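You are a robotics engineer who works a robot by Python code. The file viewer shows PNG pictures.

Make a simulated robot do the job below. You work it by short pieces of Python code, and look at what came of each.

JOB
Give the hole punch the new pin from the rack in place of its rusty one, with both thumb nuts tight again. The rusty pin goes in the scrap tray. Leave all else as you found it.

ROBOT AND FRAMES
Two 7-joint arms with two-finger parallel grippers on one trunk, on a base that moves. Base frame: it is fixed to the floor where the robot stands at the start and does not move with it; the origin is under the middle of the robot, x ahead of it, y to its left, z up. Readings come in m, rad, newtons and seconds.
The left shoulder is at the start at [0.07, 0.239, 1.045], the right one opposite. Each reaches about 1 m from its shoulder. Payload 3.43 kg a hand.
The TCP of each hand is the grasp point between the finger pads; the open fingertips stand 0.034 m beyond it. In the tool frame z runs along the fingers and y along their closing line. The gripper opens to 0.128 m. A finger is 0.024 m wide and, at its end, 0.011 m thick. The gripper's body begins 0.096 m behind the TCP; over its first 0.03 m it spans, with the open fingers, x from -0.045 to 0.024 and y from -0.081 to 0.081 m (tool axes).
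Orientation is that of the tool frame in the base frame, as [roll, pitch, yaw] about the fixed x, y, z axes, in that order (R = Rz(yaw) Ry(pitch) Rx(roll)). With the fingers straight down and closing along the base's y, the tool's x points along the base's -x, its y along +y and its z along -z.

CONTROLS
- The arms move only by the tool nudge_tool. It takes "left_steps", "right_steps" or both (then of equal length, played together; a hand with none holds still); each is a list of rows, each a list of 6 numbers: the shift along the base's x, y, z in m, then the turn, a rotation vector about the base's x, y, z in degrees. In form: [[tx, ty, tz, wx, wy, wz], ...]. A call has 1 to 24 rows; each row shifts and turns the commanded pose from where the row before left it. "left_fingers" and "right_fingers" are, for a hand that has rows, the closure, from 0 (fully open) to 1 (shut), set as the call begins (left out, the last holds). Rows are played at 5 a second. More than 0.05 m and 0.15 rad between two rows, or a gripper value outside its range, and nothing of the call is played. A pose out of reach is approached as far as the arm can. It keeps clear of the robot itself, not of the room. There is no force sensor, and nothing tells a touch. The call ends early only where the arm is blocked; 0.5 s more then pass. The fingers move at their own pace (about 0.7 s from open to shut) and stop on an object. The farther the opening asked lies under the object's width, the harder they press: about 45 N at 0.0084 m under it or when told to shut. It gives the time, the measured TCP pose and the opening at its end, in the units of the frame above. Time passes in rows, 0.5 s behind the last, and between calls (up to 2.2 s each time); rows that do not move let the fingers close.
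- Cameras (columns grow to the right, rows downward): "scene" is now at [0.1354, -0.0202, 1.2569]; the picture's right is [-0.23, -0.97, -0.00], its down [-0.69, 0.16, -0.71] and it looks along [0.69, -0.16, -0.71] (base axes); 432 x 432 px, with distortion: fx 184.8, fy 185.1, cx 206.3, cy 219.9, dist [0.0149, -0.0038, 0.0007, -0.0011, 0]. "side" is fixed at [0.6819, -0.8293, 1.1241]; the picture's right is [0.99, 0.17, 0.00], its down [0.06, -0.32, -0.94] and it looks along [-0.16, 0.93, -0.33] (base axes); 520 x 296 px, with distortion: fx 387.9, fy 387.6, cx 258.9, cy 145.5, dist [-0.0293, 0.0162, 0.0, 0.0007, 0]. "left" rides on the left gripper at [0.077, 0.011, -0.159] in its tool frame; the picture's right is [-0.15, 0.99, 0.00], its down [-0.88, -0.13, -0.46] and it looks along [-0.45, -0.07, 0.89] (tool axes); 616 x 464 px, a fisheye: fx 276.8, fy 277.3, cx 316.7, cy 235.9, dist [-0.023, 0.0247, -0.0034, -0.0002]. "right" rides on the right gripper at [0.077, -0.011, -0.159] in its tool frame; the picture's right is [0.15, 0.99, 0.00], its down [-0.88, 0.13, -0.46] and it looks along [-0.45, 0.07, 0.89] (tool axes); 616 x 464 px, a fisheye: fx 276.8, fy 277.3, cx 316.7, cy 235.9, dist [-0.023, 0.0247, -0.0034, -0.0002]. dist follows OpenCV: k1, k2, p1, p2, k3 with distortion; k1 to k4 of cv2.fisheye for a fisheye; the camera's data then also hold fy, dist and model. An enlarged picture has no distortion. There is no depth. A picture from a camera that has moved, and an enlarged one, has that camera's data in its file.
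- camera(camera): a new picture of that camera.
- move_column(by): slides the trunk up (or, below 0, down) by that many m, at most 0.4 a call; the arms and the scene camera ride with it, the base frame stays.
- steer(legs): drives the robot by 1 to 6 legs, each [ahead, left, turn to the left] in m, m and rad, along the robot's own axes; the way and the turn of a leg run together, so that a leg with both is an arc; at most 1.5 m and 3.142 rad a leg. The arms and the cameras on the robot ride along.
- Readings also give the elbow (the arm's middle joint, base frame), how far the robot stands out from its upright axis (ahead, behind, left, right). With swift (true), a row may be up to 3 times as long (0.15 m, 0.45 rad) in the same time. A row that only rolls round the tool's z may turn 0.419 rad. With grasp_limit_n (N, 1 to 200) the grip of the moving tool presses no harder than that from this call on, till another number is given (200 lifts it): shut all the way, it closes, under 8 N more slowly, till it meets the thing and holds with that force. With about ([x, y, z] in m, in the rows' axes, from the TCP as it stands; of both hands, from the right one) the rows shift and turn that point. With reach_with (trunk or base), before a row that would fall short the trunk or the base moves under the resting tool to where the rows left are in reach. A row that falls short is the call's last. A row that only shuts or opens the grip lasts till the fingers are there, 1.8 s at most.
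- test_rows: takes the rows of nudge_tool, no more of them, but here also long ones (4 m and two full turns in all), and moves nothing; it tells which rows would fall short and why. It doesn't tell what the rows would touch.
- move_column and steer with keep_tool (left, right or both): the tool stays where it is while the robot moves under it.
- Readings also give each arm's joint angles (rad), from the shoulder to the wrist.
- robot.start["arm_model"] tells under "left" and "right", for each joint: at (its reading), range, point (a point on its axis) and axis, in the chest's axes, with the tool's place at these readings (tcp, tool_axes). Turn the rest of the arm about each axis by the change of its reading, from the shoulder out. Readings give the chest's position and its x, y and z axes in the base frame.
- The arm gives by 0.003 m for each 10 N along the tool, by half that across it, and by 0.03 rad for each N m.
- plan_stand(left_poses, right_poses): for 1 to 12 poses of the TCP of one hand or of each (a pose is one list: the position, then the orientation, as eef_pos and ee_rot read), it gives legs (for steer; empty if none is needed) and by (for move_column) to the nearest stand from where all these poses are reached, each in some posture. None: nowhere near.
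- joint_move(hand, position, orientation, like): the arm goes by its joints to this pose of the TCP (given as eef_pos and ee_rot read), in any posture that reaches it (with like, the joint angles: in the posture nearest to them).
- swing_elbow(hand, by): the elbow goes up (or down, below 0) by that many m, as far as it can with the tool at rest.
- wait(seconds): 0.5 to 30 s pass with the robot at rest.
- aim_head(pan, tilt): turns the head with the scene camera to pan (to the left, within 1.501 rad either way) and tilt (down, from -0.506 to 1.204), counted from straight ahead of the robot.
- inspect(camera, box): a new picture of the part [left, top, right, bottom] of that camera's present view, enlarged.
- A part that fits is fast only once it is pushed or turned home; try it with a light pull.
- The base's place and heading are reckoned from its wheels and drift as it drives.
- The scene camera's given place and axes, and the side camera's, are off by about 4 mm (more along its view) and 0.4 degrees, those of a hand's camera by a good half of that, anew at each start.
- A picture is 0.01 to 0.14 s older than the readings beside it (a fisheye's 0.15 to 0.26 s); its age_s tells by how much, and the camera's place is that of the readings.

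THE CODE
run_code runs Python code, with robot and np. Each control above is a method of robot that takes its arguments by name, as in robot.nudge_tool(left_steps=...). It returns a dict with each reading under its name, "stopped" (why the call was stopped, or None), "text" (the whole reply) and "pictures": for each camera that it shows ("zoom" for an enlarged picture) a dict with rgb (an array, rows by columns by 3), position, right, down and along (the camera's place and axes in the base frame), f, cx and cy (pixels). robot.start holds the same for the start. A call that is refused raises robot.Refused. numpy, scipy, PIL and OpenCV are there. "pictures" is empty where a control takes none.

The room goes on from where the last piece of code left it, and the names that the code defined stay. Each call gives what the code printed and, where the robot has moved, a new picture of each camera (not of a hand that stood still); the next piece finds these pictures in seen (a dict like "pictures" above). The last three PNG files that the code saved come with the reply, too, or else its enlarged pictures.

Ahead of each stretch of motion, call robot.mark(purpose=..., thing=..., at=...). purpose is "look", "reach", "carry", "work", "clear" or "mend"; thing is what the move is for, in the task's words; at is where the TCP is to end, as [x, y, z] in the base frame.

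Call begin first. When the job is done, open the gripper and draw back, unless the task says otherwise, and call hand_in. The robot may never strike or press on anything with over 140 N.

Request:
begin()

```text
The code runs in /workdir/runs/start0.
time: 0.0
left_eef_pos: [0.7223, 0.1312, 0.9815]
left_ee_rot: [3.14, -0.001, -3.141]
left_opening: 0.1281
left_joint angles: [1.623, 0.297, -1.119, 1.147, 1.414, -2.014, 0.827]
left_elbow: [0.4875, 0.3362, 1.0833]
right_eef_pos: [0.396, -0.3405, 0.965]
right_ee_rot: [3.141, -0.002, 3.14]
right_opening: 0.128
right_joint angles: [1.491, 1.134, -0.911, 2.33, -1.171, 2.009, -1.869]
right_elbow: [0.2732, -0.6154, 1.0471]
trunk travel left (down, up): [-0.525, 0.415]
robot x, y, heading: [-0.0005, -0.0008, -0.001]
stands out: [0.781, 0.299, 0.423, 0.698]
chest position: [0.0041, 0.0001, 1.0442]
chest axes: [[1.0, 0.0, -0.0041], [0.0, 1.0, 0.0011], [0.0041, -0.0011, 1.0]]
head pan, tilt: [-0.23, 0.78]
at 0 s; pictures: scene, right, left, side
```

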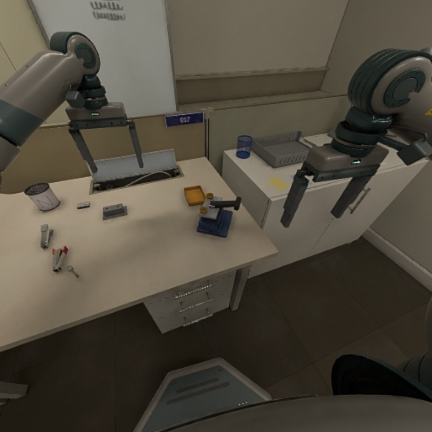

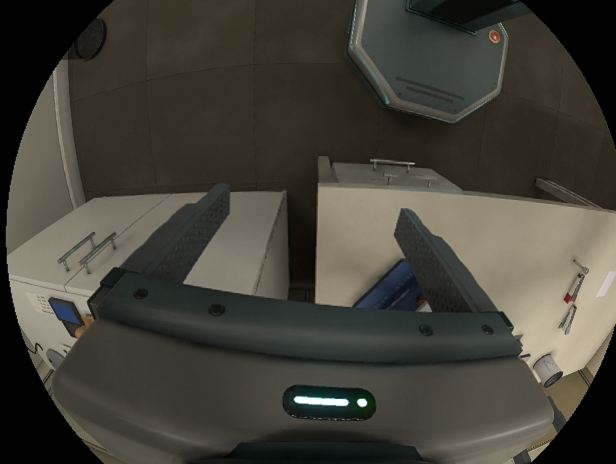

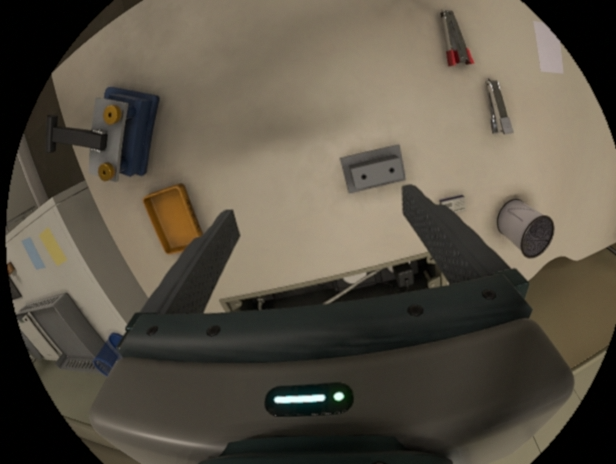

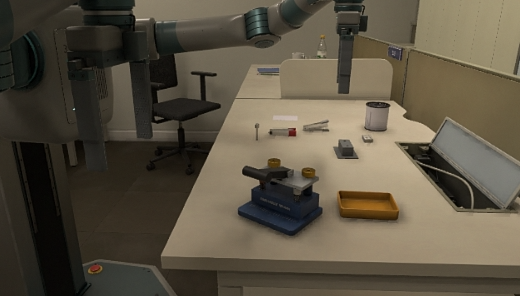

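```python
from PIL import Image
import pickle
print(robot.start.keys())
for k,v in robot.start['pictures'].items():
    print(k, {a:b for a,b in v.items() if a!='rgb'})
print(robot.start['text'])
r=robot.inspect(camera='side', box=[225,145,335,245]); Image.fromarray(r['pictures']['zoom']['rgb']).save('a.png')
print({a:b for a,b in r['pictures']['zoom'].items() if a!='rgb'}, r['pictures']['zoom']['rgb'].shape)
r=robot.inspect(camera='left', box=[35,70,175,200]); Image.fromarray(r['pictures']['zoom']['rgb']).save('b.png')
r=robot.inspect(camera='scene', box=[180,178,252,250]); Image.fromarray(r['pictures']['zoom']['rgb']).save('c.png')
```

```text
dict_keys(['stopped', 'text', 'time', 'left_eef_pos', 'left_ee_rot', 'left_opening', 'left_joint angles', 'left_elbow', 'right_eef_pos', 'right_ee_rot', 'right_opening', 'right_joint angles', 'right_elbow', 'trunk travel left (down, up)', 'robot x, y, heading', 'stands out', 'chest position', 'chest axes', 'head pan, tilt', 'pictures', 'arm_model'])
scene {'position': array([ 0.1354, -0.0202,  1.2569]), 'right': array([-2.281e-01, -9.736e-01, -2.000e-04]), 'down': array([-0.6883,  0.1614, -0.7072]), 'along': array([ 0.6886, -0.1612, -0.707 ]), 'f': 184.8, 'cx': 206.3, 'cy': 219.9, 'fy': 185.1, 'dist': array([ 0.0149, -0.0038,  0.0007, -0.0011,  0.    ]), 'model': 'radial', 'age_s': 0.025}
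right {'position': array([ 0.319 , -0.3523,  1.1233]), 'right': array([-0.146 ,  0.9893,  0.0024]), 'down': array([0.8809, 0.129 , 0.4554]), 'along': array([ 0.4501,  0.0686, -0.8903]), 'f': 276.8, 'cx': 316.7, 'cy': 235.9, 'fy': 277.3, 'dist': array([-0.023 ,  0.0247, -0.0034, -0.0002]), 'model': 'fisheye', 'age_s': 0.168}
left {'position': array([0.6464, 0.1436, 1.1428]), 'right': array([0.1464, 0.9892, 0.0022]), 'down': array([ 0.8808, -0.1314,  0.4549]), 'along': array([ 0.4503, -0.0646, -0.8905]), 'f': 276.8, 'cx': 316.7, 'cy': 235.9, 'fy': 277.3, 'dist': array([-0.023 ,  0.0247, -0.0034, -0.0002]), 'model': 'fisheye', 'age_s': 0.203}
side {'position': array([ 0.6819, -0.8293,  1.1241]), 'right': array([0.9857, 0.1682, 0.    ]), 'down': array([ 0.0554, -0.3245, -0.9443]), 'along': array([-0.1588,  0.9308, -0.3291]), 'f': 387.9, 'cx': 258.9, 'cy': 145.5, 'fy': 387.6, 'dist': array([-0.0293,  0.0162,  0.    ,  0.0007,  0.    ]), 'model': 'radial', 'age_s': 0.033}
time: 0.0
left_eef_pos: [0.7223, 0.1312, 0.9815]
left_ee_rot: [3.14, -0.001, -3.141]
left_opening: 0.1281
left_joint angles: [1.623, 0.297, -1.119, 1.147, 1.414, -2.014, 0.827]
left_elbow: [0.4875, 0.3362, 1.0833]
right_eef_pos: [0.396, -0.3405, 0.965]
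right_ee_rot: [3.141, -0.002, 3.14]
right_opening: 0.128
right_joint angles: [1.491, 1.134, -0.911, 2.33, -1.171, 2.009, -1.869]
right_elbow: [0.2732, -0.6154, 1.0471]
trunk travel left (down, up): [-0.525, 0.415]
robot x, y, heading: [-0.0005, -0.0008, -0.001]
stands out: [0.781, 0.299, 0.423, 0.698]
chest position: [0.0041, 0.0001, 1.0442]
chest axes: [[1.0, 0.0, -0.0041], [0.0, 1.0, 0.0011], [0.0041, -0.0011, 1.0]]
head pan, tilt: [-0.23, 0.78]
{'position': array([ 0.6819, -0.8293,  1.1241]), 'right': array([0.9857, 0.1682, 0.    ]), 'down': array([ 0.0554, -0.3245, -0.9443]), 'along': array([-0.1588,  0.9308, -0.3291]), 'f': 1141.4, 'cx': 197.6, 'cy': 1.3, 'age_s': 0.033} (295, 520, 3)
at 0 s; pictures: a.png, b.png, c.png
```

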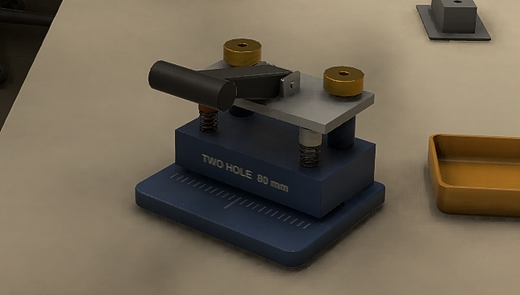

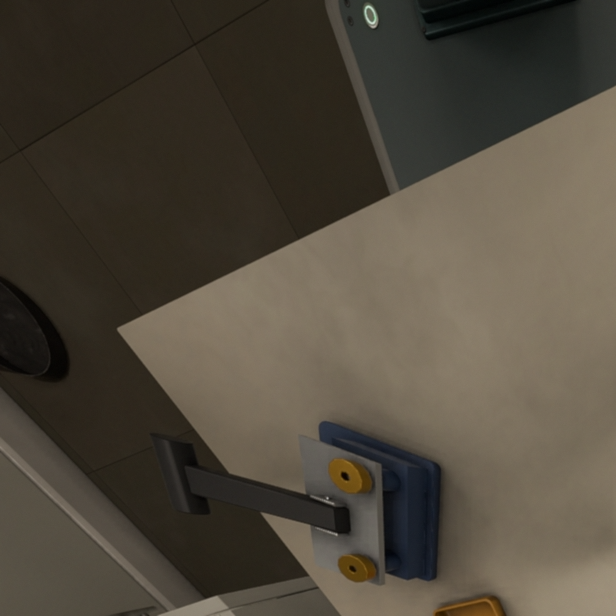

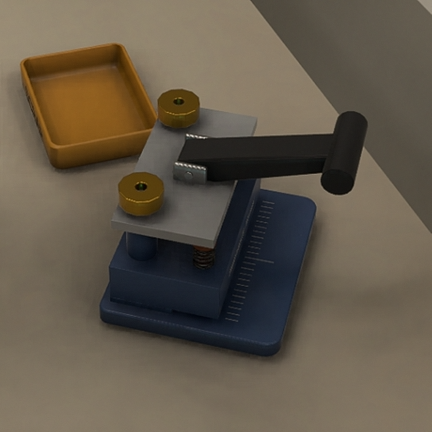

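```python
Z={}
def zoom(cam, box, name, up=1):
    r=robot.inspect(camera=cam, box=box); p=r['pictures']['zoom']; Z[name]=p
    im=Image.fromarray(p['rgb'])
    if up!=1: im=im.resize((int(im.width*up),int(im.height*up)),Image.BICUBIC)
    im.save(name+'.png')
    print(name,{a:(np.round(b,4).tolist() if hasattr(b,'shape') else b) for a,b in p.items() if a!='rgb'}, p['rgb'].shape)
    return p
zoom('side',[245,155,325,200],'s1',2)
zoom('side',[320,125,385,165],'s2',2)
zoom('scene',[96,192,136,232],'s3',2)
```

```text
s1 {'position': [0.6819, -0.8293, 1.1241], 'right': [0.9857, 0.1682, 0.0], 'down': [0.0554, -0.3245, -0.9443], 'along': [-0.1588, 0.9308, -0.3291], 'f': 2520.1, 'cx': 90.1, 'cy': -60.8, 'age_s': 0.033} (295, 520, 3)
s2 {'position': [0.6819, -0.8293, 1.1241], 'right': [0.9857, 0.1682, 0.0], 'down': [0.0554, -0.3245, -0.9443], 'along': [-0.1588, 0.9308, -0.3291], 'f': 2853.4, 'cx': -429.7, 'cy': 151.2, 'age_s': 0.033} (295, 520, 3)
s3 {'position': [0.1354, -0.0202, 1.2569], 'right': [-0.2281, -0.9736, -0.0002], 'down': [-0.6883, 0.1614, -0.7072], 'along': [0.6886, -0.1612, -0.707], 'f': 2002.3, 'cx': 1189.0, 'cy': 301.5, 'age_s': 0.025} (432, 432, 3)
at 0 s; pictures: s1.png, s2.png, s3.png
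```

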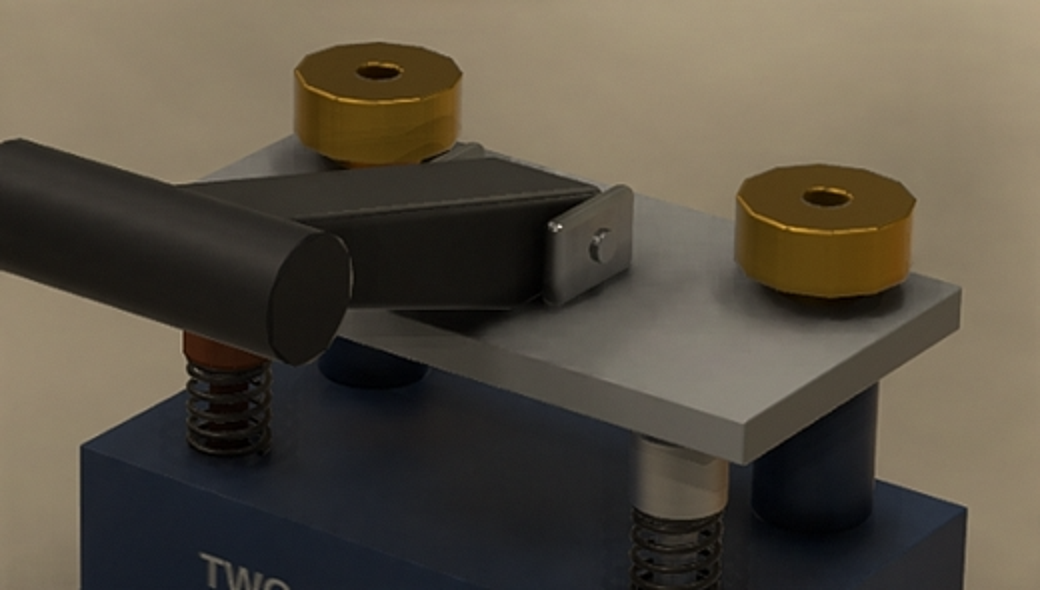

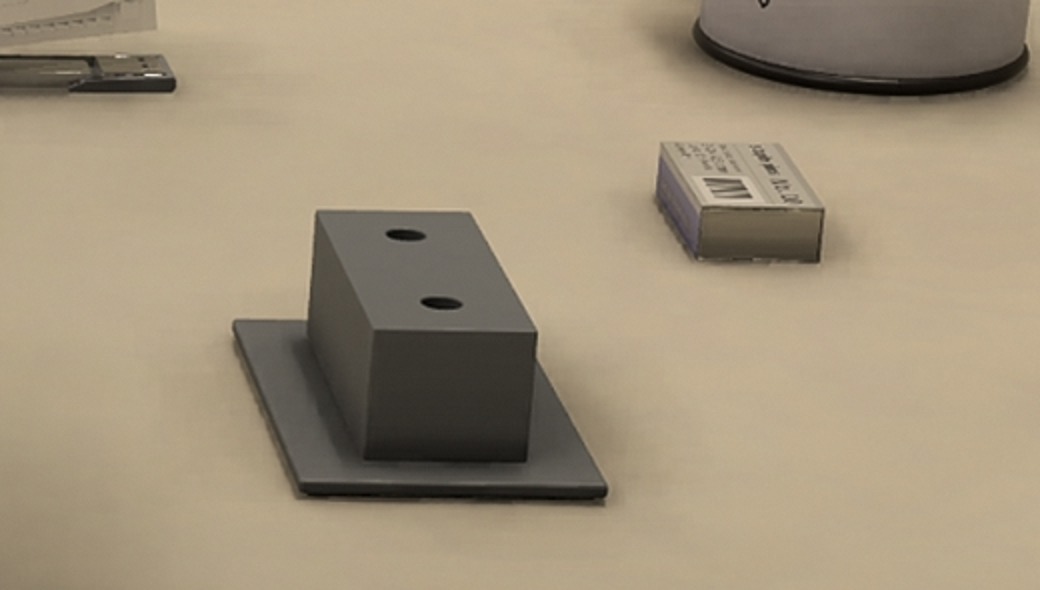

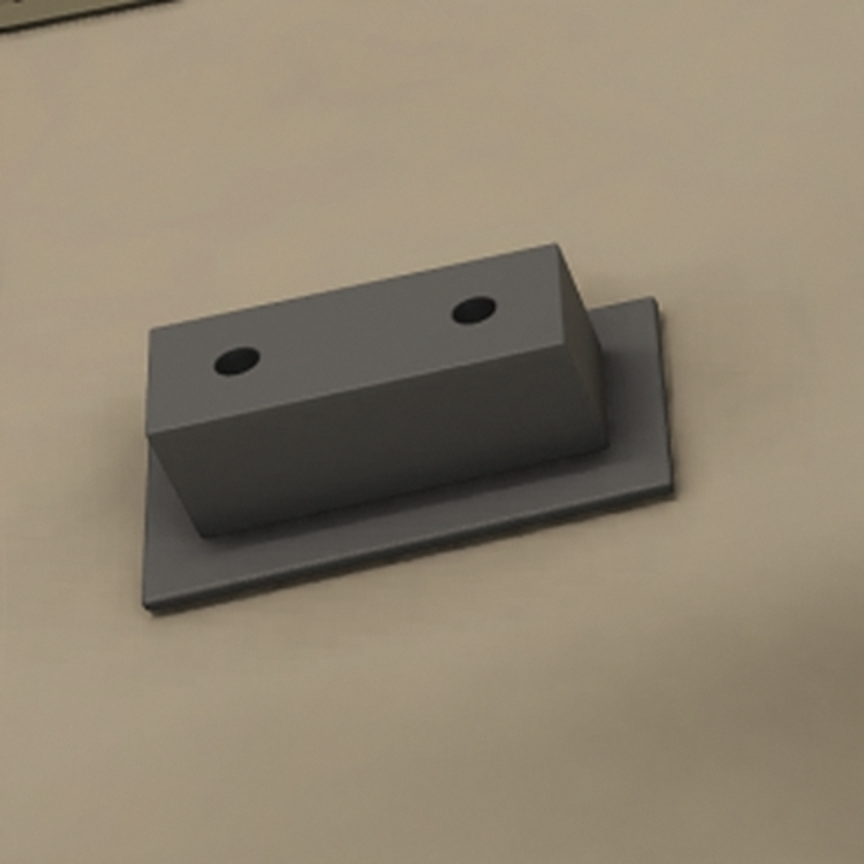

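```python
zoom('side',[240,110,310,150],'s4',2)
zoom('scene',[46,240,90,284],'s5',2)
zoom('scene',[178,178,214,214],'s6',2)
```

```text
s4 {'position': [0.6819, -0.8293, 1.1241], 'right': [0.9857, 0.1682, 0.0], 'down': [0.0554, -0.3245, -0.9443], 'along': [-0.1588, 0.9308, -0.3291], 'f': 2859.4, 'cx': 141.2, 'cy': 261.9, 'age_s': 0.033} (295, 520, 3)
s5 {'position': [0.1354, -0.0202, 1.2569], 'right': [-0.2281, -0.9736, -0.0002], 'down': [-0.6883, 0.1614, -0.7072], 'along': [0.6886, -0.1612, -0.707], 'f': 1829.6, 'cx': 1570.7, 'cy': -195.4, 'age_s': 0.025} (432, 432, 3)
s6 {'position': [0.1354, -0.0202, 1.2569], 'right': [-0.2281, -0.9736, -0.0002], 'down': [-0.6883, 0.1614, -0.7072], 'along': [0.6886, -0.1612, -0.707], 'f': 2221.1, 'cx': 339.5, 'cy': 502.3, 'age_s': 0.025} (432, 432, 3)
at 0 s; pictures: s4.png, s5.png, s6.png
```

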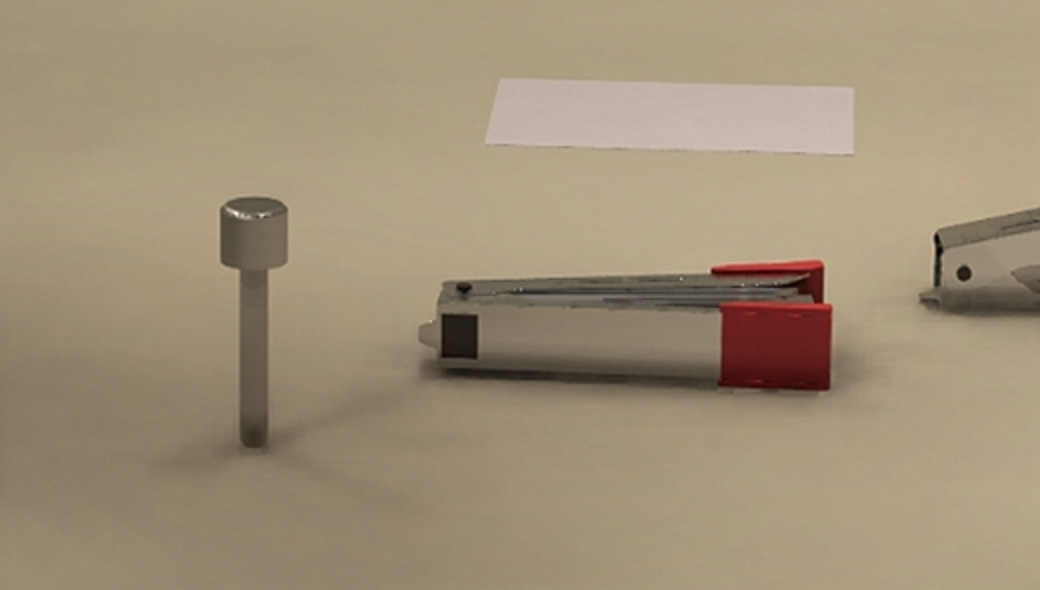

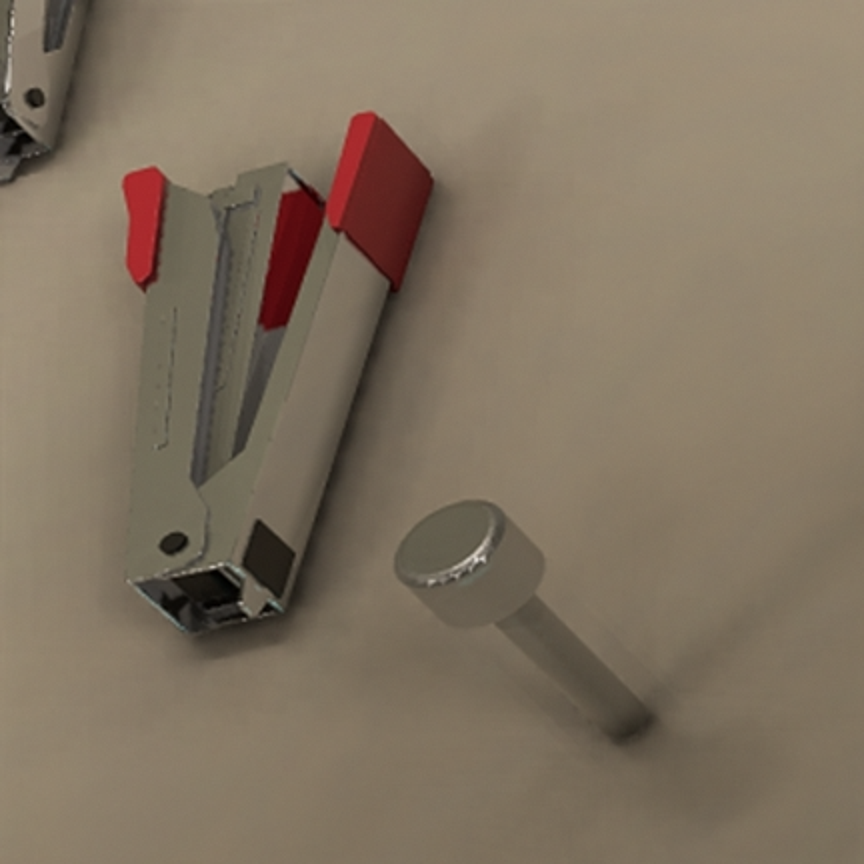

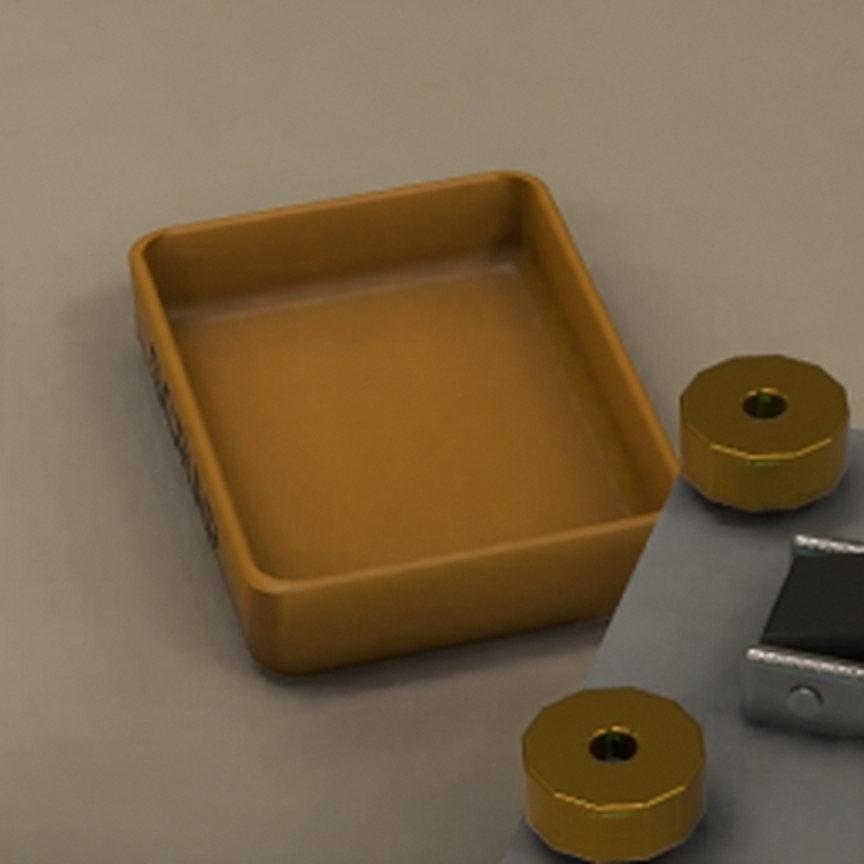

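```python
import cv2
def ray(p,u,v):
    f=p['f']; fy=p.get('fy',f)
    if p.get('model')=='fisheye':
        K=np.array([[f,0,p['cx']],[0,fy,p['cy']],[0,0,1.]])
        x,y=cv2.fisheye.undistortPoints(np.array([[[u,v]]],float),K,np.array(p['dist'],float))[0,0]
    elif p.get('model')=='radial':
        K=np.array([[f,0,p['cx']],[0,fy,p['cy']],[0,0,1.]])
        x,y=cv2.undistortPoints(np.array([[[u,v]]],float),K,np.array(p['dist'],float))[0,0]
    else:
        x=(u-p['cx'])/f; y=(v-p['cy'])/fy
    d=x*np.array(p['right'])+y*np.array(p['down'])+np.array(p['along'])
    return np.array(p['position'],float), d/np.linalg.norm(d)
def proj(p,X):
    X=np.atleast_2d(X)-np.array(p['position'])
    c=np.stack([X@np.array(p['right']),X@np.array(p['down']),X@np.array(p['along'])],1)
    f=p['f']; fy=p.get('fy',f)
    K=np.array([[f,0,p['cx']],[0,fy,p['cy']],[0,0,1.]])
    if p.get('model')=='fisheye':
        return cv2.fisheye.projectPoints(c[None].astype(float),np.zeros(3),np.zeros(3),K,np.array(p['dist'],float))[0][0]
    if p.get('model')=='radial':
        return cv2.projectPoints(c.astype(float),np.zeros(3),np.zeros(3),K,np.array(p['dist'],float))[0][:,0]
    return np.stack([c[:,0]/c[:,2]*f+p['cx'],c[:,1]/c[:,2]*fy+p['cy']],1)
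def tri(rays):
    A=np.zeros((3,3));b=np.zeros(3)
    for o,d in rays:
        M=np.eye(3)-np.outer(d,d);A+=M;b+=M@o
    X=np.linalg.solve(A,b)
    res=[np.linalg.norm(np.cross(X-o,d)) for o,d in rays]
    return X,np.round(res,4)
def onz(r,z):
    o,d=r; return o+d*(z-o[2])/d[2]
def R2(name,u,v,up=2):
    return ray(Z[name],(u+0.5)/up-0.5,(v+0.5)/up-0.5)
np.set_printoptions(precision=4,suppress=True)
zoom('scene',[192,188,246,242],'s7',2)
zoom('side',[232,155,332,240],'s8',2)
zoom('left',[75,85,170,190],'s9',1.5)
```

```text
s7 {'position': [0.1354, -0.0202, 1.2569], 'right': [-0.2281, -0.9736, -0.0002], 'down': [-0.6883, 0.1614, -0.7072], 'along': [0.6886, -0.1612, -0.707], 'f': 1478.4, 'cx': 114.2, 'cy': 255.0, 'age_s': 0.025} (432, 432, 3)
s8 {'position': [0.6819, -0.8293, 1.1241], 'right': [0.9857, 0.1682, 0.0], 'down': [0.0554, -0.3245, -0.9443], 'along': [-0.1588, 0.9308, -0.3291], 'f': 1344.1, 'cx': 179.7, 'cy': -33.2, 'age_s': 0.033} (295, 520, 3)
s9 {'position': [0.6464, 0.1436, 1.1428], 'right': [0.1464, 0.9892, 0.0022], 'down': [0.8808, -0.1314, 0.4549], 'along': [0.4503, -0.0646, -0.8905], 'f': 754.1, 'cx': 1064.8, 'cy': 710.0, 'age_s': 0.203} (616, 616, 3)
at 0 s; pictures: s7.png, s8.png, s9.png
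```

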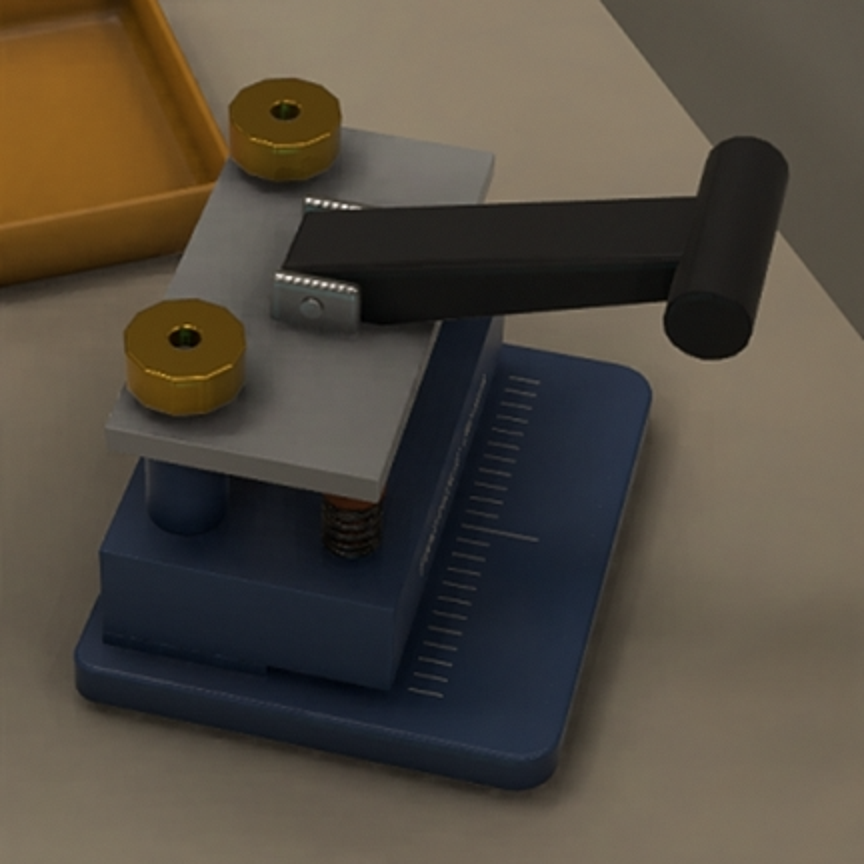

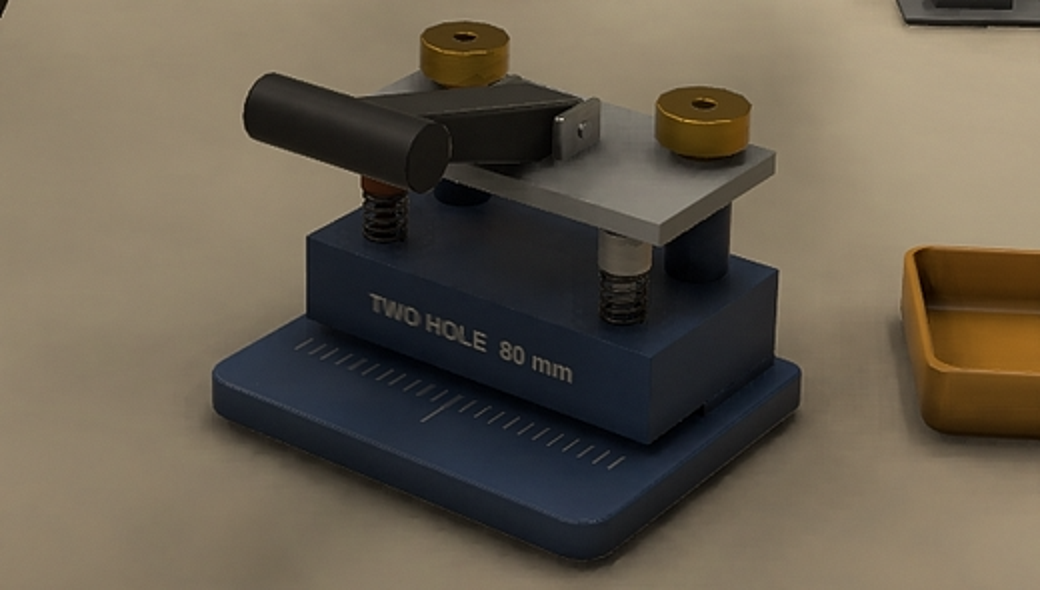

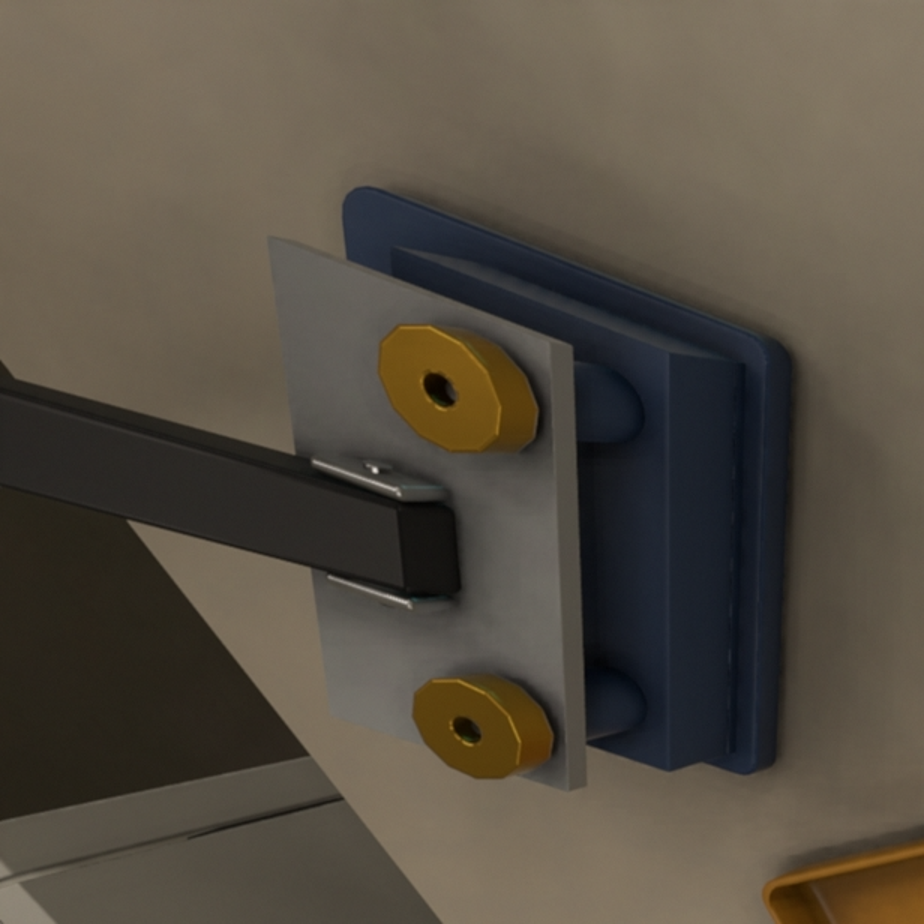

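```python
pts={
'nutA':[R2('s7',184,337),R2('s1',379,70),R2('s9',439,389,1.5)],
'nutB':[R2('s7',285,109),R2('s1',828,197),R2('s9',467,730,1.5)],
'plate_backA':[R2('s7',107,429),R2('s9',553,342,1.5)],
'plate_frontA':[R2('s7',379,482),R2('s9',268,238,1.5)],
'plate_frontB':[R2('s7',494,154),R2('s1',745,423),R2('s9',331,716,1.5)],
'plate_backB':[R2('s1',960,286),R2('s9',569,789,1.5)],
'block_frontA':[R2('s7',394,607),R2('s1',81,446),R2('s9',391,249,1.5)],
'block_backA':[R2('s7',100,552),R2('s9',669,353,1.5)],
'block_backB':[R2('s1',967,508),R2('s9',669,769,1.5)],
'pin_top':[R2('s4',254,207),R2('s5',449,541)],
'pin_bot':[R2('s4',254,443),R2('s5',630,724)],
'rack_h1':[R2('s2',405,235),R2('s3',237,361)],
'rack_h2':[R2('s2',441,303),R2('s3',474,310)],
'rack_base':[R2('s2',301,497),R2('s3',675,494)],
}
P={}
for k,v in pts.items():
    X,res=tri(v);P[k]=X;print(k,X,res)
print(np.linalg.norm(P['nutA']-P['nutB']))
for k in ['nutA','nutB']:
    v=pts[k]
    print(k,tri(v[:2]),tri(v[1:]),tri([v[0],v[2]]))
```

```text
nutA [ 0.5897 -0.1157  0.8427] [0.0017 0.0012 0.0023]
nutB [ 0.6604 -0.1551  0.8428] [0.0019 0.0008 0.0023]
plate_backA [ 0.5809 -0.0967  0.8279] [0.0021 0.0021]
plate_frontA [ 0.5527 -0.1488  0.8281] [0.0015 0.0015]
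plate_frontB [ 0.6519 -0.2031  0.8284] [0.0016 0.0011 0.002 ]
plate_backB [ 0.6795 -0.149   0.8277] [0.001 0.001]
block_frontA [ 0.5498 -0.152   0.7929] [0.0018 0.0013 0.0021]
block_backA [ 0.5802 -0.0941  0.7926] [0.0017 0.0017]
block_backB [ 0.6821 -0.1485  0.792 ] [0.0012 0.0012]
pin_top [0.4861 0.287  0.799 ] [0.0009 0.0009]
pin_bot [0.4858 0.2866 0.7476] [0.0005 0.0005]
rack_h1 [0.7468 0.2306 0.7787] [0.0014 0.0014]
rack_h2 [0.7518 0.1906 0.7789] [0.0013 0.0013]
rack_base [0.7276 0.1627 0.7494] [0.001 0.001]
0.08091085612508113
nutA (array([ 0.591 , -0.1171,  0.8431]), array([0.0001, 0.0001])) (array([ 0.5894, -0.1139,  0.8422]), array([0.0014, 0.0014])) (array([ 0.5887, -0.1155,  0.8434]), array([0.0018, 0.0018]))
nutB (array([ 0.6613, -0.1566,  0.8436]), array([0.0001, 0.0001])) (array([ 0.66  , -0.1532,  0.8421]), array([0.0011, 0.0011])) (array([ 0.6597, -0.1549,  0.8431]), array([0.0021, 0.0021]))
at 0 s; pictures: none, as the robot has not moved
```

```python
import pprint
pprint.pprint(robot.start['arm_model'])
pts2={
'brA_back':[R2('s7',274,274),R2('s9',400,489,1.5)],
'brA_front':[R2('s7',358,288),R2('s9',312,460,1.5)],
'brB_back':[R2('s7',305,200),R2('s1',630,186),R2('s9',410,606,1.5)],
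'brB_front':[R2('s1',553,223),R2('s9',329,577,1.5)],
'lever_backA':[R2('s7',283,270),R2('s9',397,503,1.5)],
'lever_backB':[R2('s7',305,213),R2('s1',598,186),R2('s9',403,590,1.5)],
}
for k,v in pts2.items():
    X,res=tri(v);P[k]=X;print(k,X,res)
C=(P['nutA']+P['nutB'])/2
eu=(P['nutB']-P['nutA']);eu[2]=0;eu/=np.linalg.norm(eu)
ev=np.array([eu[1],-eu[0],0])
print(C,eu,ev,np.degrees(np.arctan2(eu[1],eu[0])))
for k,X in P.items(): print(k,np.round([(X-C)@eu*1000,(X-C)@ev*1000,X[2]*1000],1))
# handle ends: symmetric
for name,rr in [('hA',R2('s7',708,325)),('hB',R2('s1',310,298))]:
    o,d=rr
    for uu in ([-0.02,-0.025,-0.03] if name=='hA' else [0.02,0.025,0.03]):
        t=(uu-(o-C)@eu)/(d@eu);X=o+t*d;print(name,uu,(X-C)@ev,X[2])
for name,rr in [('sprA',R2('s1',229,440)),('sprA',R2('s7',351,540)),('sprB',R2('s8',624,314)),('postB',R2('s1',814,505))]:
    X=onz(rr,0.7935);print(name,X,(X-C)@eu,(X-C)@ev)
for uv in [(140,240),(532,174),(255,592)]:
    print('tray',onz(R2('s6',*uv),0.767))
```

```text
{'left': {'at': [1.62351,
                 0.29618,
                 -1.11945,
                 1.14738,
                 1.41407,
                 -2.01394,
                 0.82694],
          'axis': [[0.0, -1.0, 0.0011],
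                   [-0.0569, 0.0011, 0.9984],
                   [-0.9549, -0.292, -0.0541],
                   [0.1783, -0.4182, -0.8907],
                   [-0.6088, 0.6643, -0.4338],
                   [-0.7357, -0.6772, -0.0045],
                   [-0.0071, 0.0011, 1.0]],
          'point': [[0.0657, 0.1645, 0.0004],
                    [0.0657, 0.2406, 0.0004],
                    [0.1884, 0.2782, 0.0073],
                    [0.4825, 0.3377, 0.0383],
                    [0.5733, 0.2863, 0.0805],
                    [0.7127, 0.1343, 0.1798],
                    [0.7131, 0.1342, 0.1248]],
          'range': [[-1.15192, 2.96706],
                    [-0.40143, 2.56563],
                    [-2.56563, 2.56563],
                    [0.03491, 2.51327],
                    [-2.86234, 2.86234],
                    [-2.00713, 2.00713],
                    [-3.00197, 3.00197]],
          'slides': [False, False, False, False, False, False, False],
          'tcp': [0.7143, 0.134, -0.0562],
          'tool_axes': [[-1.0, -0.0001, -0.0071],
                        [-0.0001, 1.0, -0.0011],
                        [0.0071, -0.0011, -1.0]]},
 'right': {'at': [1.48964,
                  1.13534,
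                  -0.91089,
                  2.32932,
                  -1.17059,
                  2.00905,
                  -1.86925],
           'axis': [[0.0, -1.0, 0.0011],
                    [-0.0769, -0.0011, -0.997],
                    [0.4206, -0.9067, -0.0314],
                    [-0.4934, -0.2577, 0.8308],
                    [0.2632, 0.8661, 0.425],
                    [-0.9557, 0.2941, -0.0074],
                    [0.0073, -0.0015, -1.0]],
           'point': [[0.0657, -0.1621, 0.0008],
                     [0.0657, -0.2382, 0.0009],
                     [0.1197, -0.3548, -0.0031],
                     [0.2707, -0.6158, 0.0056],
                     [0.3261, -0.5365, 0.0631],
                     [0.3864, -0.3382, 0.1604],
                     [0.3868, -0.3383, 0.1054]],
           'range': [[-1.15192, 2.96706],
                     [-0.40143, 2.56563],
                     [-2.56563, 2.56563],
                     [0.03491, 2.51327],
                     [-2.86234, 2.86234],
                     [-2.00713, 2.00713],
                     [-3.00197, 3.00197]],
           'slides': [False, False, False, False, False, False, False],
           'tcp': [0.3881, -0.3386, -0.0756],
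           'tool_axes': [[-1.0, 0.0, -0.0073],
                         [0.0, 1.0, -0.0015],
                         [0.0073, -0.0015, -1.0]]}}
brA_back [ 0.6059 -0.139   0.8415] [0.0021 0.0021]
brA_front [ 0.5972 -0.1555  0.8416] [0.002 0.002]
brB_back [ 0.6309 -0.1523  0.841 ] [0.0014 0.0016 0.0022]
brB_front [ 0.6215 -0.1659  0.8408] [0.0012 0.0012]
lever_backA [ 0.6083 -0.1419  0.8406] [0.0017 0.0017]
lever_backB [ 0.6268 -0.1517  0.8406] [0.0011 0.001  0.0016]
[ 0.625  -0.1354  0.8428] [ 0.8732 -0.4874  0.    ] [-0.4874 -0.8732  0.    ] -29.167501111309633
nutA [-40.5  -0.  842.7]
nutB [ 40.5  -0.  842.8]
plate_backA [-57.4 -12.3 827.9]
plate_frontA [-56.6  46.9 828.1]
plate_frontB [ 56.5  46.1 828.4]
plate_backB [ 54.2 -14.6 827.7]
block_frontA [-57.6  51.2 792.9]
block_backA [-59.3 -14.1 792.6]
block_backB [ 56.2 -16.3 792. ]
pin_top [-327.2 -301.1  799. ]
pin_bot [-327.3 -300.6  747.6]
rack_h1 [ -72.  -379.   778.7]
rack_h2 [ -48.2 -346.4  778.9]
rack_base [ -55.7 -310.3  749.4]
brA_back [-15.   12.5 841.5]
brA_front [-14.5  31.1 841.6]
brB_back [ 13.4  11.9 841. ]
brB_front [ 11.8  28.4 840.8]
lever_backA [-11.5  13.9 840.6]
lever_backB [  9.5  13.3 840.6]
hA -0.02 0.10705831493269528 0.8563362420261533
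hA -0.025 0.10739254861531418 0.8606555283344006
hA -0.03 0.10772678229793307 0.8649748146426479
hB 0.02 0.09442239057910307 0.8540157382527744
hB 0.025 0.10099856196752292 0.8576869817533301
hB 0.03 0.1075747333559427 0.8613582252538858
sprA [ 0.5729 -0.1469  0.7935] -0.039930459505568235 0.035479128607024
sprA [ 0.5717 -0.1499  0.7935] -0.039519594106502874 0.038632618682939775
sprB [ 0.6432 -0.185   0.7935] 0.040040889514879684 0.03446179647352485
postB [ 0.6611 -0.1542  0.7935] 0.040650118715616995 -0.001184907592845455
tray [ 0.8343 -0.0794  0.767 ]
tray [ 0.8386 -0.1558  0.767 ]
tray [ 0.7271 -0.0837  0.767 ]
at 0 s; pictures: none, as the robot has not moved
```

```python
from scipy.spatial.transform import Rotation as Rot
def show(r): print(r['text'])
s=robot.start
p0=np.array(s['right_eef_pos'])
tgt=np.array([P['nutB'][0],P['nutB'][1],0.865])
d=tgt-p0
rows=[[*d,0,0,0]]+[[0,0,0,0,0,-20]]*18
try:
    r=robot.test_rows(right_steps=rows); print(r)
except Exception as e: print(e)
rows=[[*d,0,0,0]]+[[0,0,0,0,0,20]]*8
try:
    r=robot.test_rows(right_steps=rows); print(r['text'])
except Exception as e: print(e)
```

```text
{'stopped': None, 'text': 'right hand would fall short: row 17, 18, 19 (row 17: joint 3, 7 at its end (1 is at the shoulder); short by 0.001 m and 0.122 rad; another posture of the arm reaches the last pose; with reach_with the robot looks for a place from which the rows are in reach)', 'right hand would fall short': 'row 17, 18, 19 (row 17: joint 3, 7 at its end (1 is at the shoulder); short by 0.001 m and 0.122 rad; another posture of the arm reaches the last pose; with reach_with the robot looks for a place from which the rows are in reach)', 'pictures': {}}
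right hand would fall short: row 4, 5, 6, 7, 8, 9 (row 4: joint 7 at its end (1 is at the shoulder); short by 0.001 m and 0.157 rad; another posture of the arm reaches the last pose; with reach_with the robot looks for a place from which the rows are in reach)
at 0 s; pictures: scene, side
```

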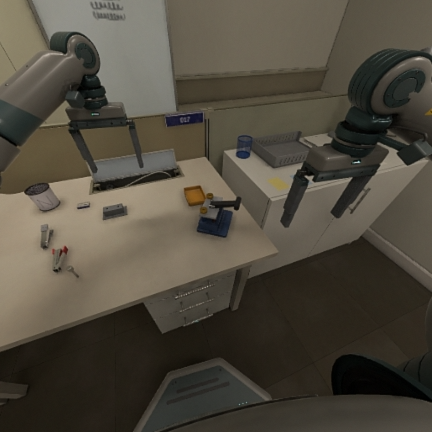

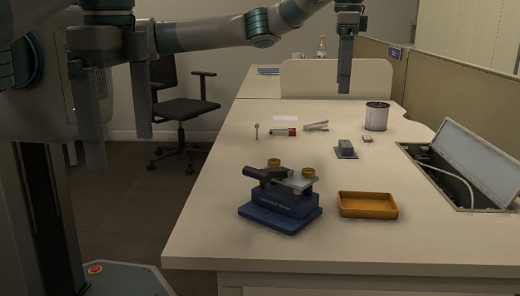

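```python
sc=robot.start['pictures']['scene']
for uv in [(278,251),(205,158),(0,346),(140,298)]:
    print(uv,onz(ray(sc,*uv),0.747))
def Rdown(yaw_deg): # tool straight down, tool x heading = yaw
    return Rot.from_euler('xyz',[np.pi,0,np.radians(yaw_deg)])
CMD={'right':{'p':np.array(s['right_eef_pos'],float),'yaw':180.0},'left':{'p':np.array(s['left_eef_pos'],float),'yaw':180.0}}
LAST={'r':s}
LOG=[]
def clos(w): return float(np.clip(1-w/0.128,0,1))
def meas(hand,r=None):
    r=r or LAST['r']
    R=Rot.from_euler('xyz',r[hand+'_ee_rot']); M=R.as_matrix()
    return np.array(r[hand+'_eef_pos']),M
def report(hand,r=None):
    r=r or LAST['r']
    p,M=meas(hand,r)
    c=CMD[hand]
    dr=(Rot.from_matrix(M)*Rdown(c['yaw']).inv()).as_rotvec()
    print(f"t={r['time']} {hand} p={p} cmd={c['p']} yaw={c['yaw']:.1f} dp(mm)={np.round((p-c['p'])*1000,1)} dr(deg)={np.round(np.degrees(dr),2)} open={r[hand+'_opening']} q={r[hand+'_joint angles']} stopped={r['stopped']}")
def path_rows(hand,wps):
    # wps: list of (pos,yaw) absolute, one per row
    c=CMD[hand]; p=c['p'].copy(); y=c['yaw']; rows=[]
    for q,w in wps:
        q=np.array(q,float); rows.append([*map(float,q-p),0.0,0.0,float(w-y)]); p=q; y=w
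    return rows
def ease(n,a=0.25):
    # trapezoid speed profile, n rows
    t=(np.arange(n)+0.5)/n
    v=np.minimum(1,np.minimum(t,1-t)/a+0.15); return np.cumsum(v)/v.sum()
def line(p0,y0,p1,y1,n,a=0.25):
    p0=np.array(p0,float);p1=np.array(p1,float)
    return [(p0+(p1-p0)*t,y0+(y1-y0)*t) for t in ease(n,a)]
def play(right=None,left=None,rf=None,lf=None,quiet=False,**kw):
    a={}
    if right is not None and left is not None:
        n=max(len(right),len(left)); right=right+[right[-1]]*(n-len(right)); left=left+[left[-1]]*(n-len(left))
    if right is not None:
        a['right_steps']=path_rows('right',right)
        if rf is not None: a['right_fingers']=rf
    if left is not None:
        a['left_steps']=path_rows('left',left)
        if lf is not None: a['left_fingers']=lf
    r=robot.nudge_tool(**a,**kw); LAST['r']=r
    for h,w in (('right',right),('left',left)):
        if w is not None:
            CMD[h]['p']=np.array(w[-1][0],float); CMD[h]['yaw']=float(w[-1][1])
            if not quiet or r['stopped']: report(h)
    LOG.append((r['time'],{h:(CMD[h]['p'].copy(),CMD[h]['yaw']) for h in CMD},{k:v for k,v in r.items() if k!='pictures'}))
    if r['stopped'] or 'short' in r['text']: print(r['text'])
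    return r
def here(h): return CMD[h]['p'].copy(),CMD[h]['yaw']
def test(right=None,left=None):
    a={}
    if right is not None: a['right_steps']=path_rows('right',right)
    if left is not None: a['left_steps']=path_rows('left',left)
    print(robot.test_rows(**a)['text'])
h1=np.array([0.645,-0.165,0.93])
w=line(*here('right'),h1,65,18)
print(np.abs(path_rows('right',w)).max(0))
test(right=w+[([0.660,-0.155,0.90],-25),([0.660,-0.155,0.89],-110),([0.660,-0.155,0.865],-110),([0.660,-0.155,0.865],50),([0.660,-0.155,0.865],215)])
```

```text
(278, 251) [ 0.4349 -0.336   0.747 ]
(205, 158) [ 1.1321 -0.2459  0.747 ]
(0, 346) [0.3422 0.4178 0.747 ]
(140, 298) [0.3799 0.1086 0.747 ]
[0.0169 0.0119 0.0024 0.     0.     7.7937]
every row is in reach
at 0 s; pictures: scene, side
```

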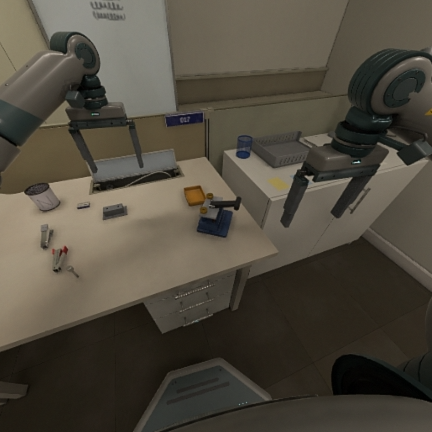

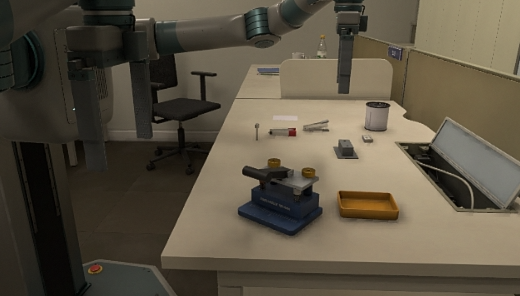

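```python
robot.mark(purpose='reach',thing='far thumb nut',at=[0.660,-0.155,0.865])
w=line(*here('right'),[0.660,-0.155,0.912],62,18)
r=play(right=w,rf=clos(0.044))
print(r['text'])
```

```text
t=4.3 right p=[ 0.6605 -0.1549  0.9115] cmd=[ 0.66  -0.155  0.912] yaw=62.0 dp(mm)=[ 0.5  0.1 -0.5] dr(deg)=[-0.14 -0.03 -0.18] open=0.0442 q=[1.698, 0.513, -1.484, 1.529, -1.473, 1.724, -0.052] stopped=None
time: 4.3
left_eef_pos: [0.7224, 0.1317, 0.9813]
left_ee_rot: [3.14, -0.001, -3.141]
left_opening: 0.1281
left_joint angles: [1.618, 0.293, -1.105, 1.15, 1.403, -2.025, 0.829]
left_elbow: [0.4866, 0.3369, 1.0783]
right_eef_pos: [0.6605, -0.1549, 0.9115]
right_ee_rot: [3.14, 0.002, 1.079]
right_opening: 0.0442
right_joint angles: [1.698, 0.513, -1.484, 1.529, -1.473, 1.724, -0.052]
right_elbow: [0.4561, -0.4217, 1.0966]
right joints allow a turn about the tool's z of: [3.142, -2.793]
trunk travel left (down, up): [-0.525, 0.415]
robot x, y, heading: [-0.0005, -0.0008, -0.001]
stands out: [0.781, 0.299, 0.423, 0.497]
chest position: [0.0049, 0.0007, 1.0437]
chest axes: [[1.0, 0.0, -0.0051], [0.0, 1.0, 0.0002], [0.0051, -0.0002, 1.0]]
head pan, tilt: [-0.23, 0.78]
at 4 s; pictures: scene, right, side
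```

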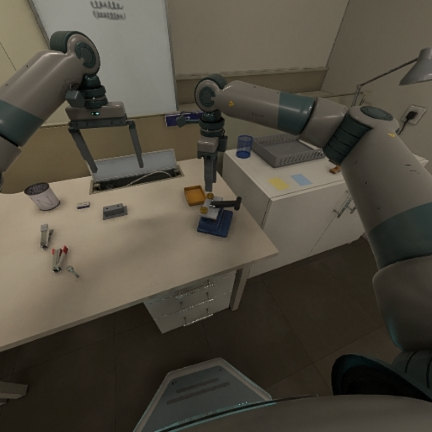

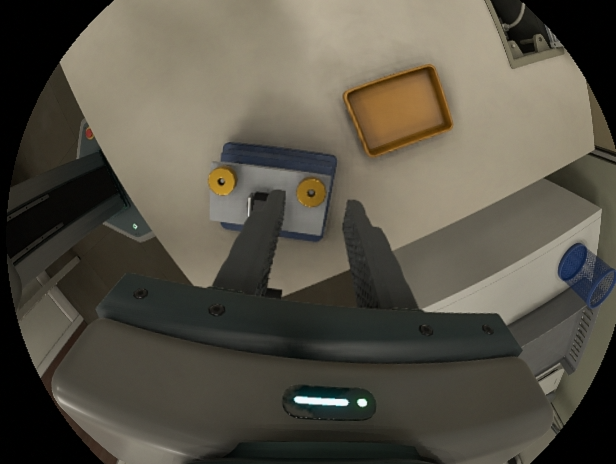

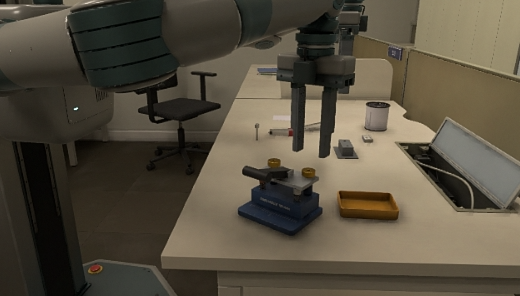

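```python
POSE={}
def zoomr(cam,box,name,up=1):
    r=robot.inspect(camera=cam, box=box); p=r['pictures']['zoom']; Z[name]=p
    p['up']=up
    if cam in('left','right'):
        rr=r if (cam+'_eef_pos') in r else LAST['r']
        POSE[name]=meas(cam,rr)+(CMD[cam]['p'].copy(),CMD[cam]['yaw'])
    im=Image.fromarray(p['rgb'])
    if up!=1: im=im.resize((int(im.width*up),int(im.height*up)),Image.BICUBIC)
    im.save(name+'.png')
    print(name,'f',p['f'],'c',p['cx'],p['cy'],'pos',p['position'],p['rgb'].shape)
    return p
zoomr('right',[280,155,380,255],'r1',1.5)
zoomr('right',[195,135,345,250],'r2',1.5)
zoomr('side',[270,120,350,190],'s10',2)
```

```text
r1 f 1629.2 c 224.4 500.5 pos [ 0.6865 -0.0809  1.0711] (616, 616, 3)
r2 f 1017.8 c 506.2 489.7 pos [ 0.6865 -0.0809  1.0711] (616, 616, 3)
s10 f 1632.5 c 44.5 107.6 pos [ 0.6819 -0.8293  1.1241] (295, 520, 3)
at 4 s; pictures: r1.png, r2.png, s10.png
```

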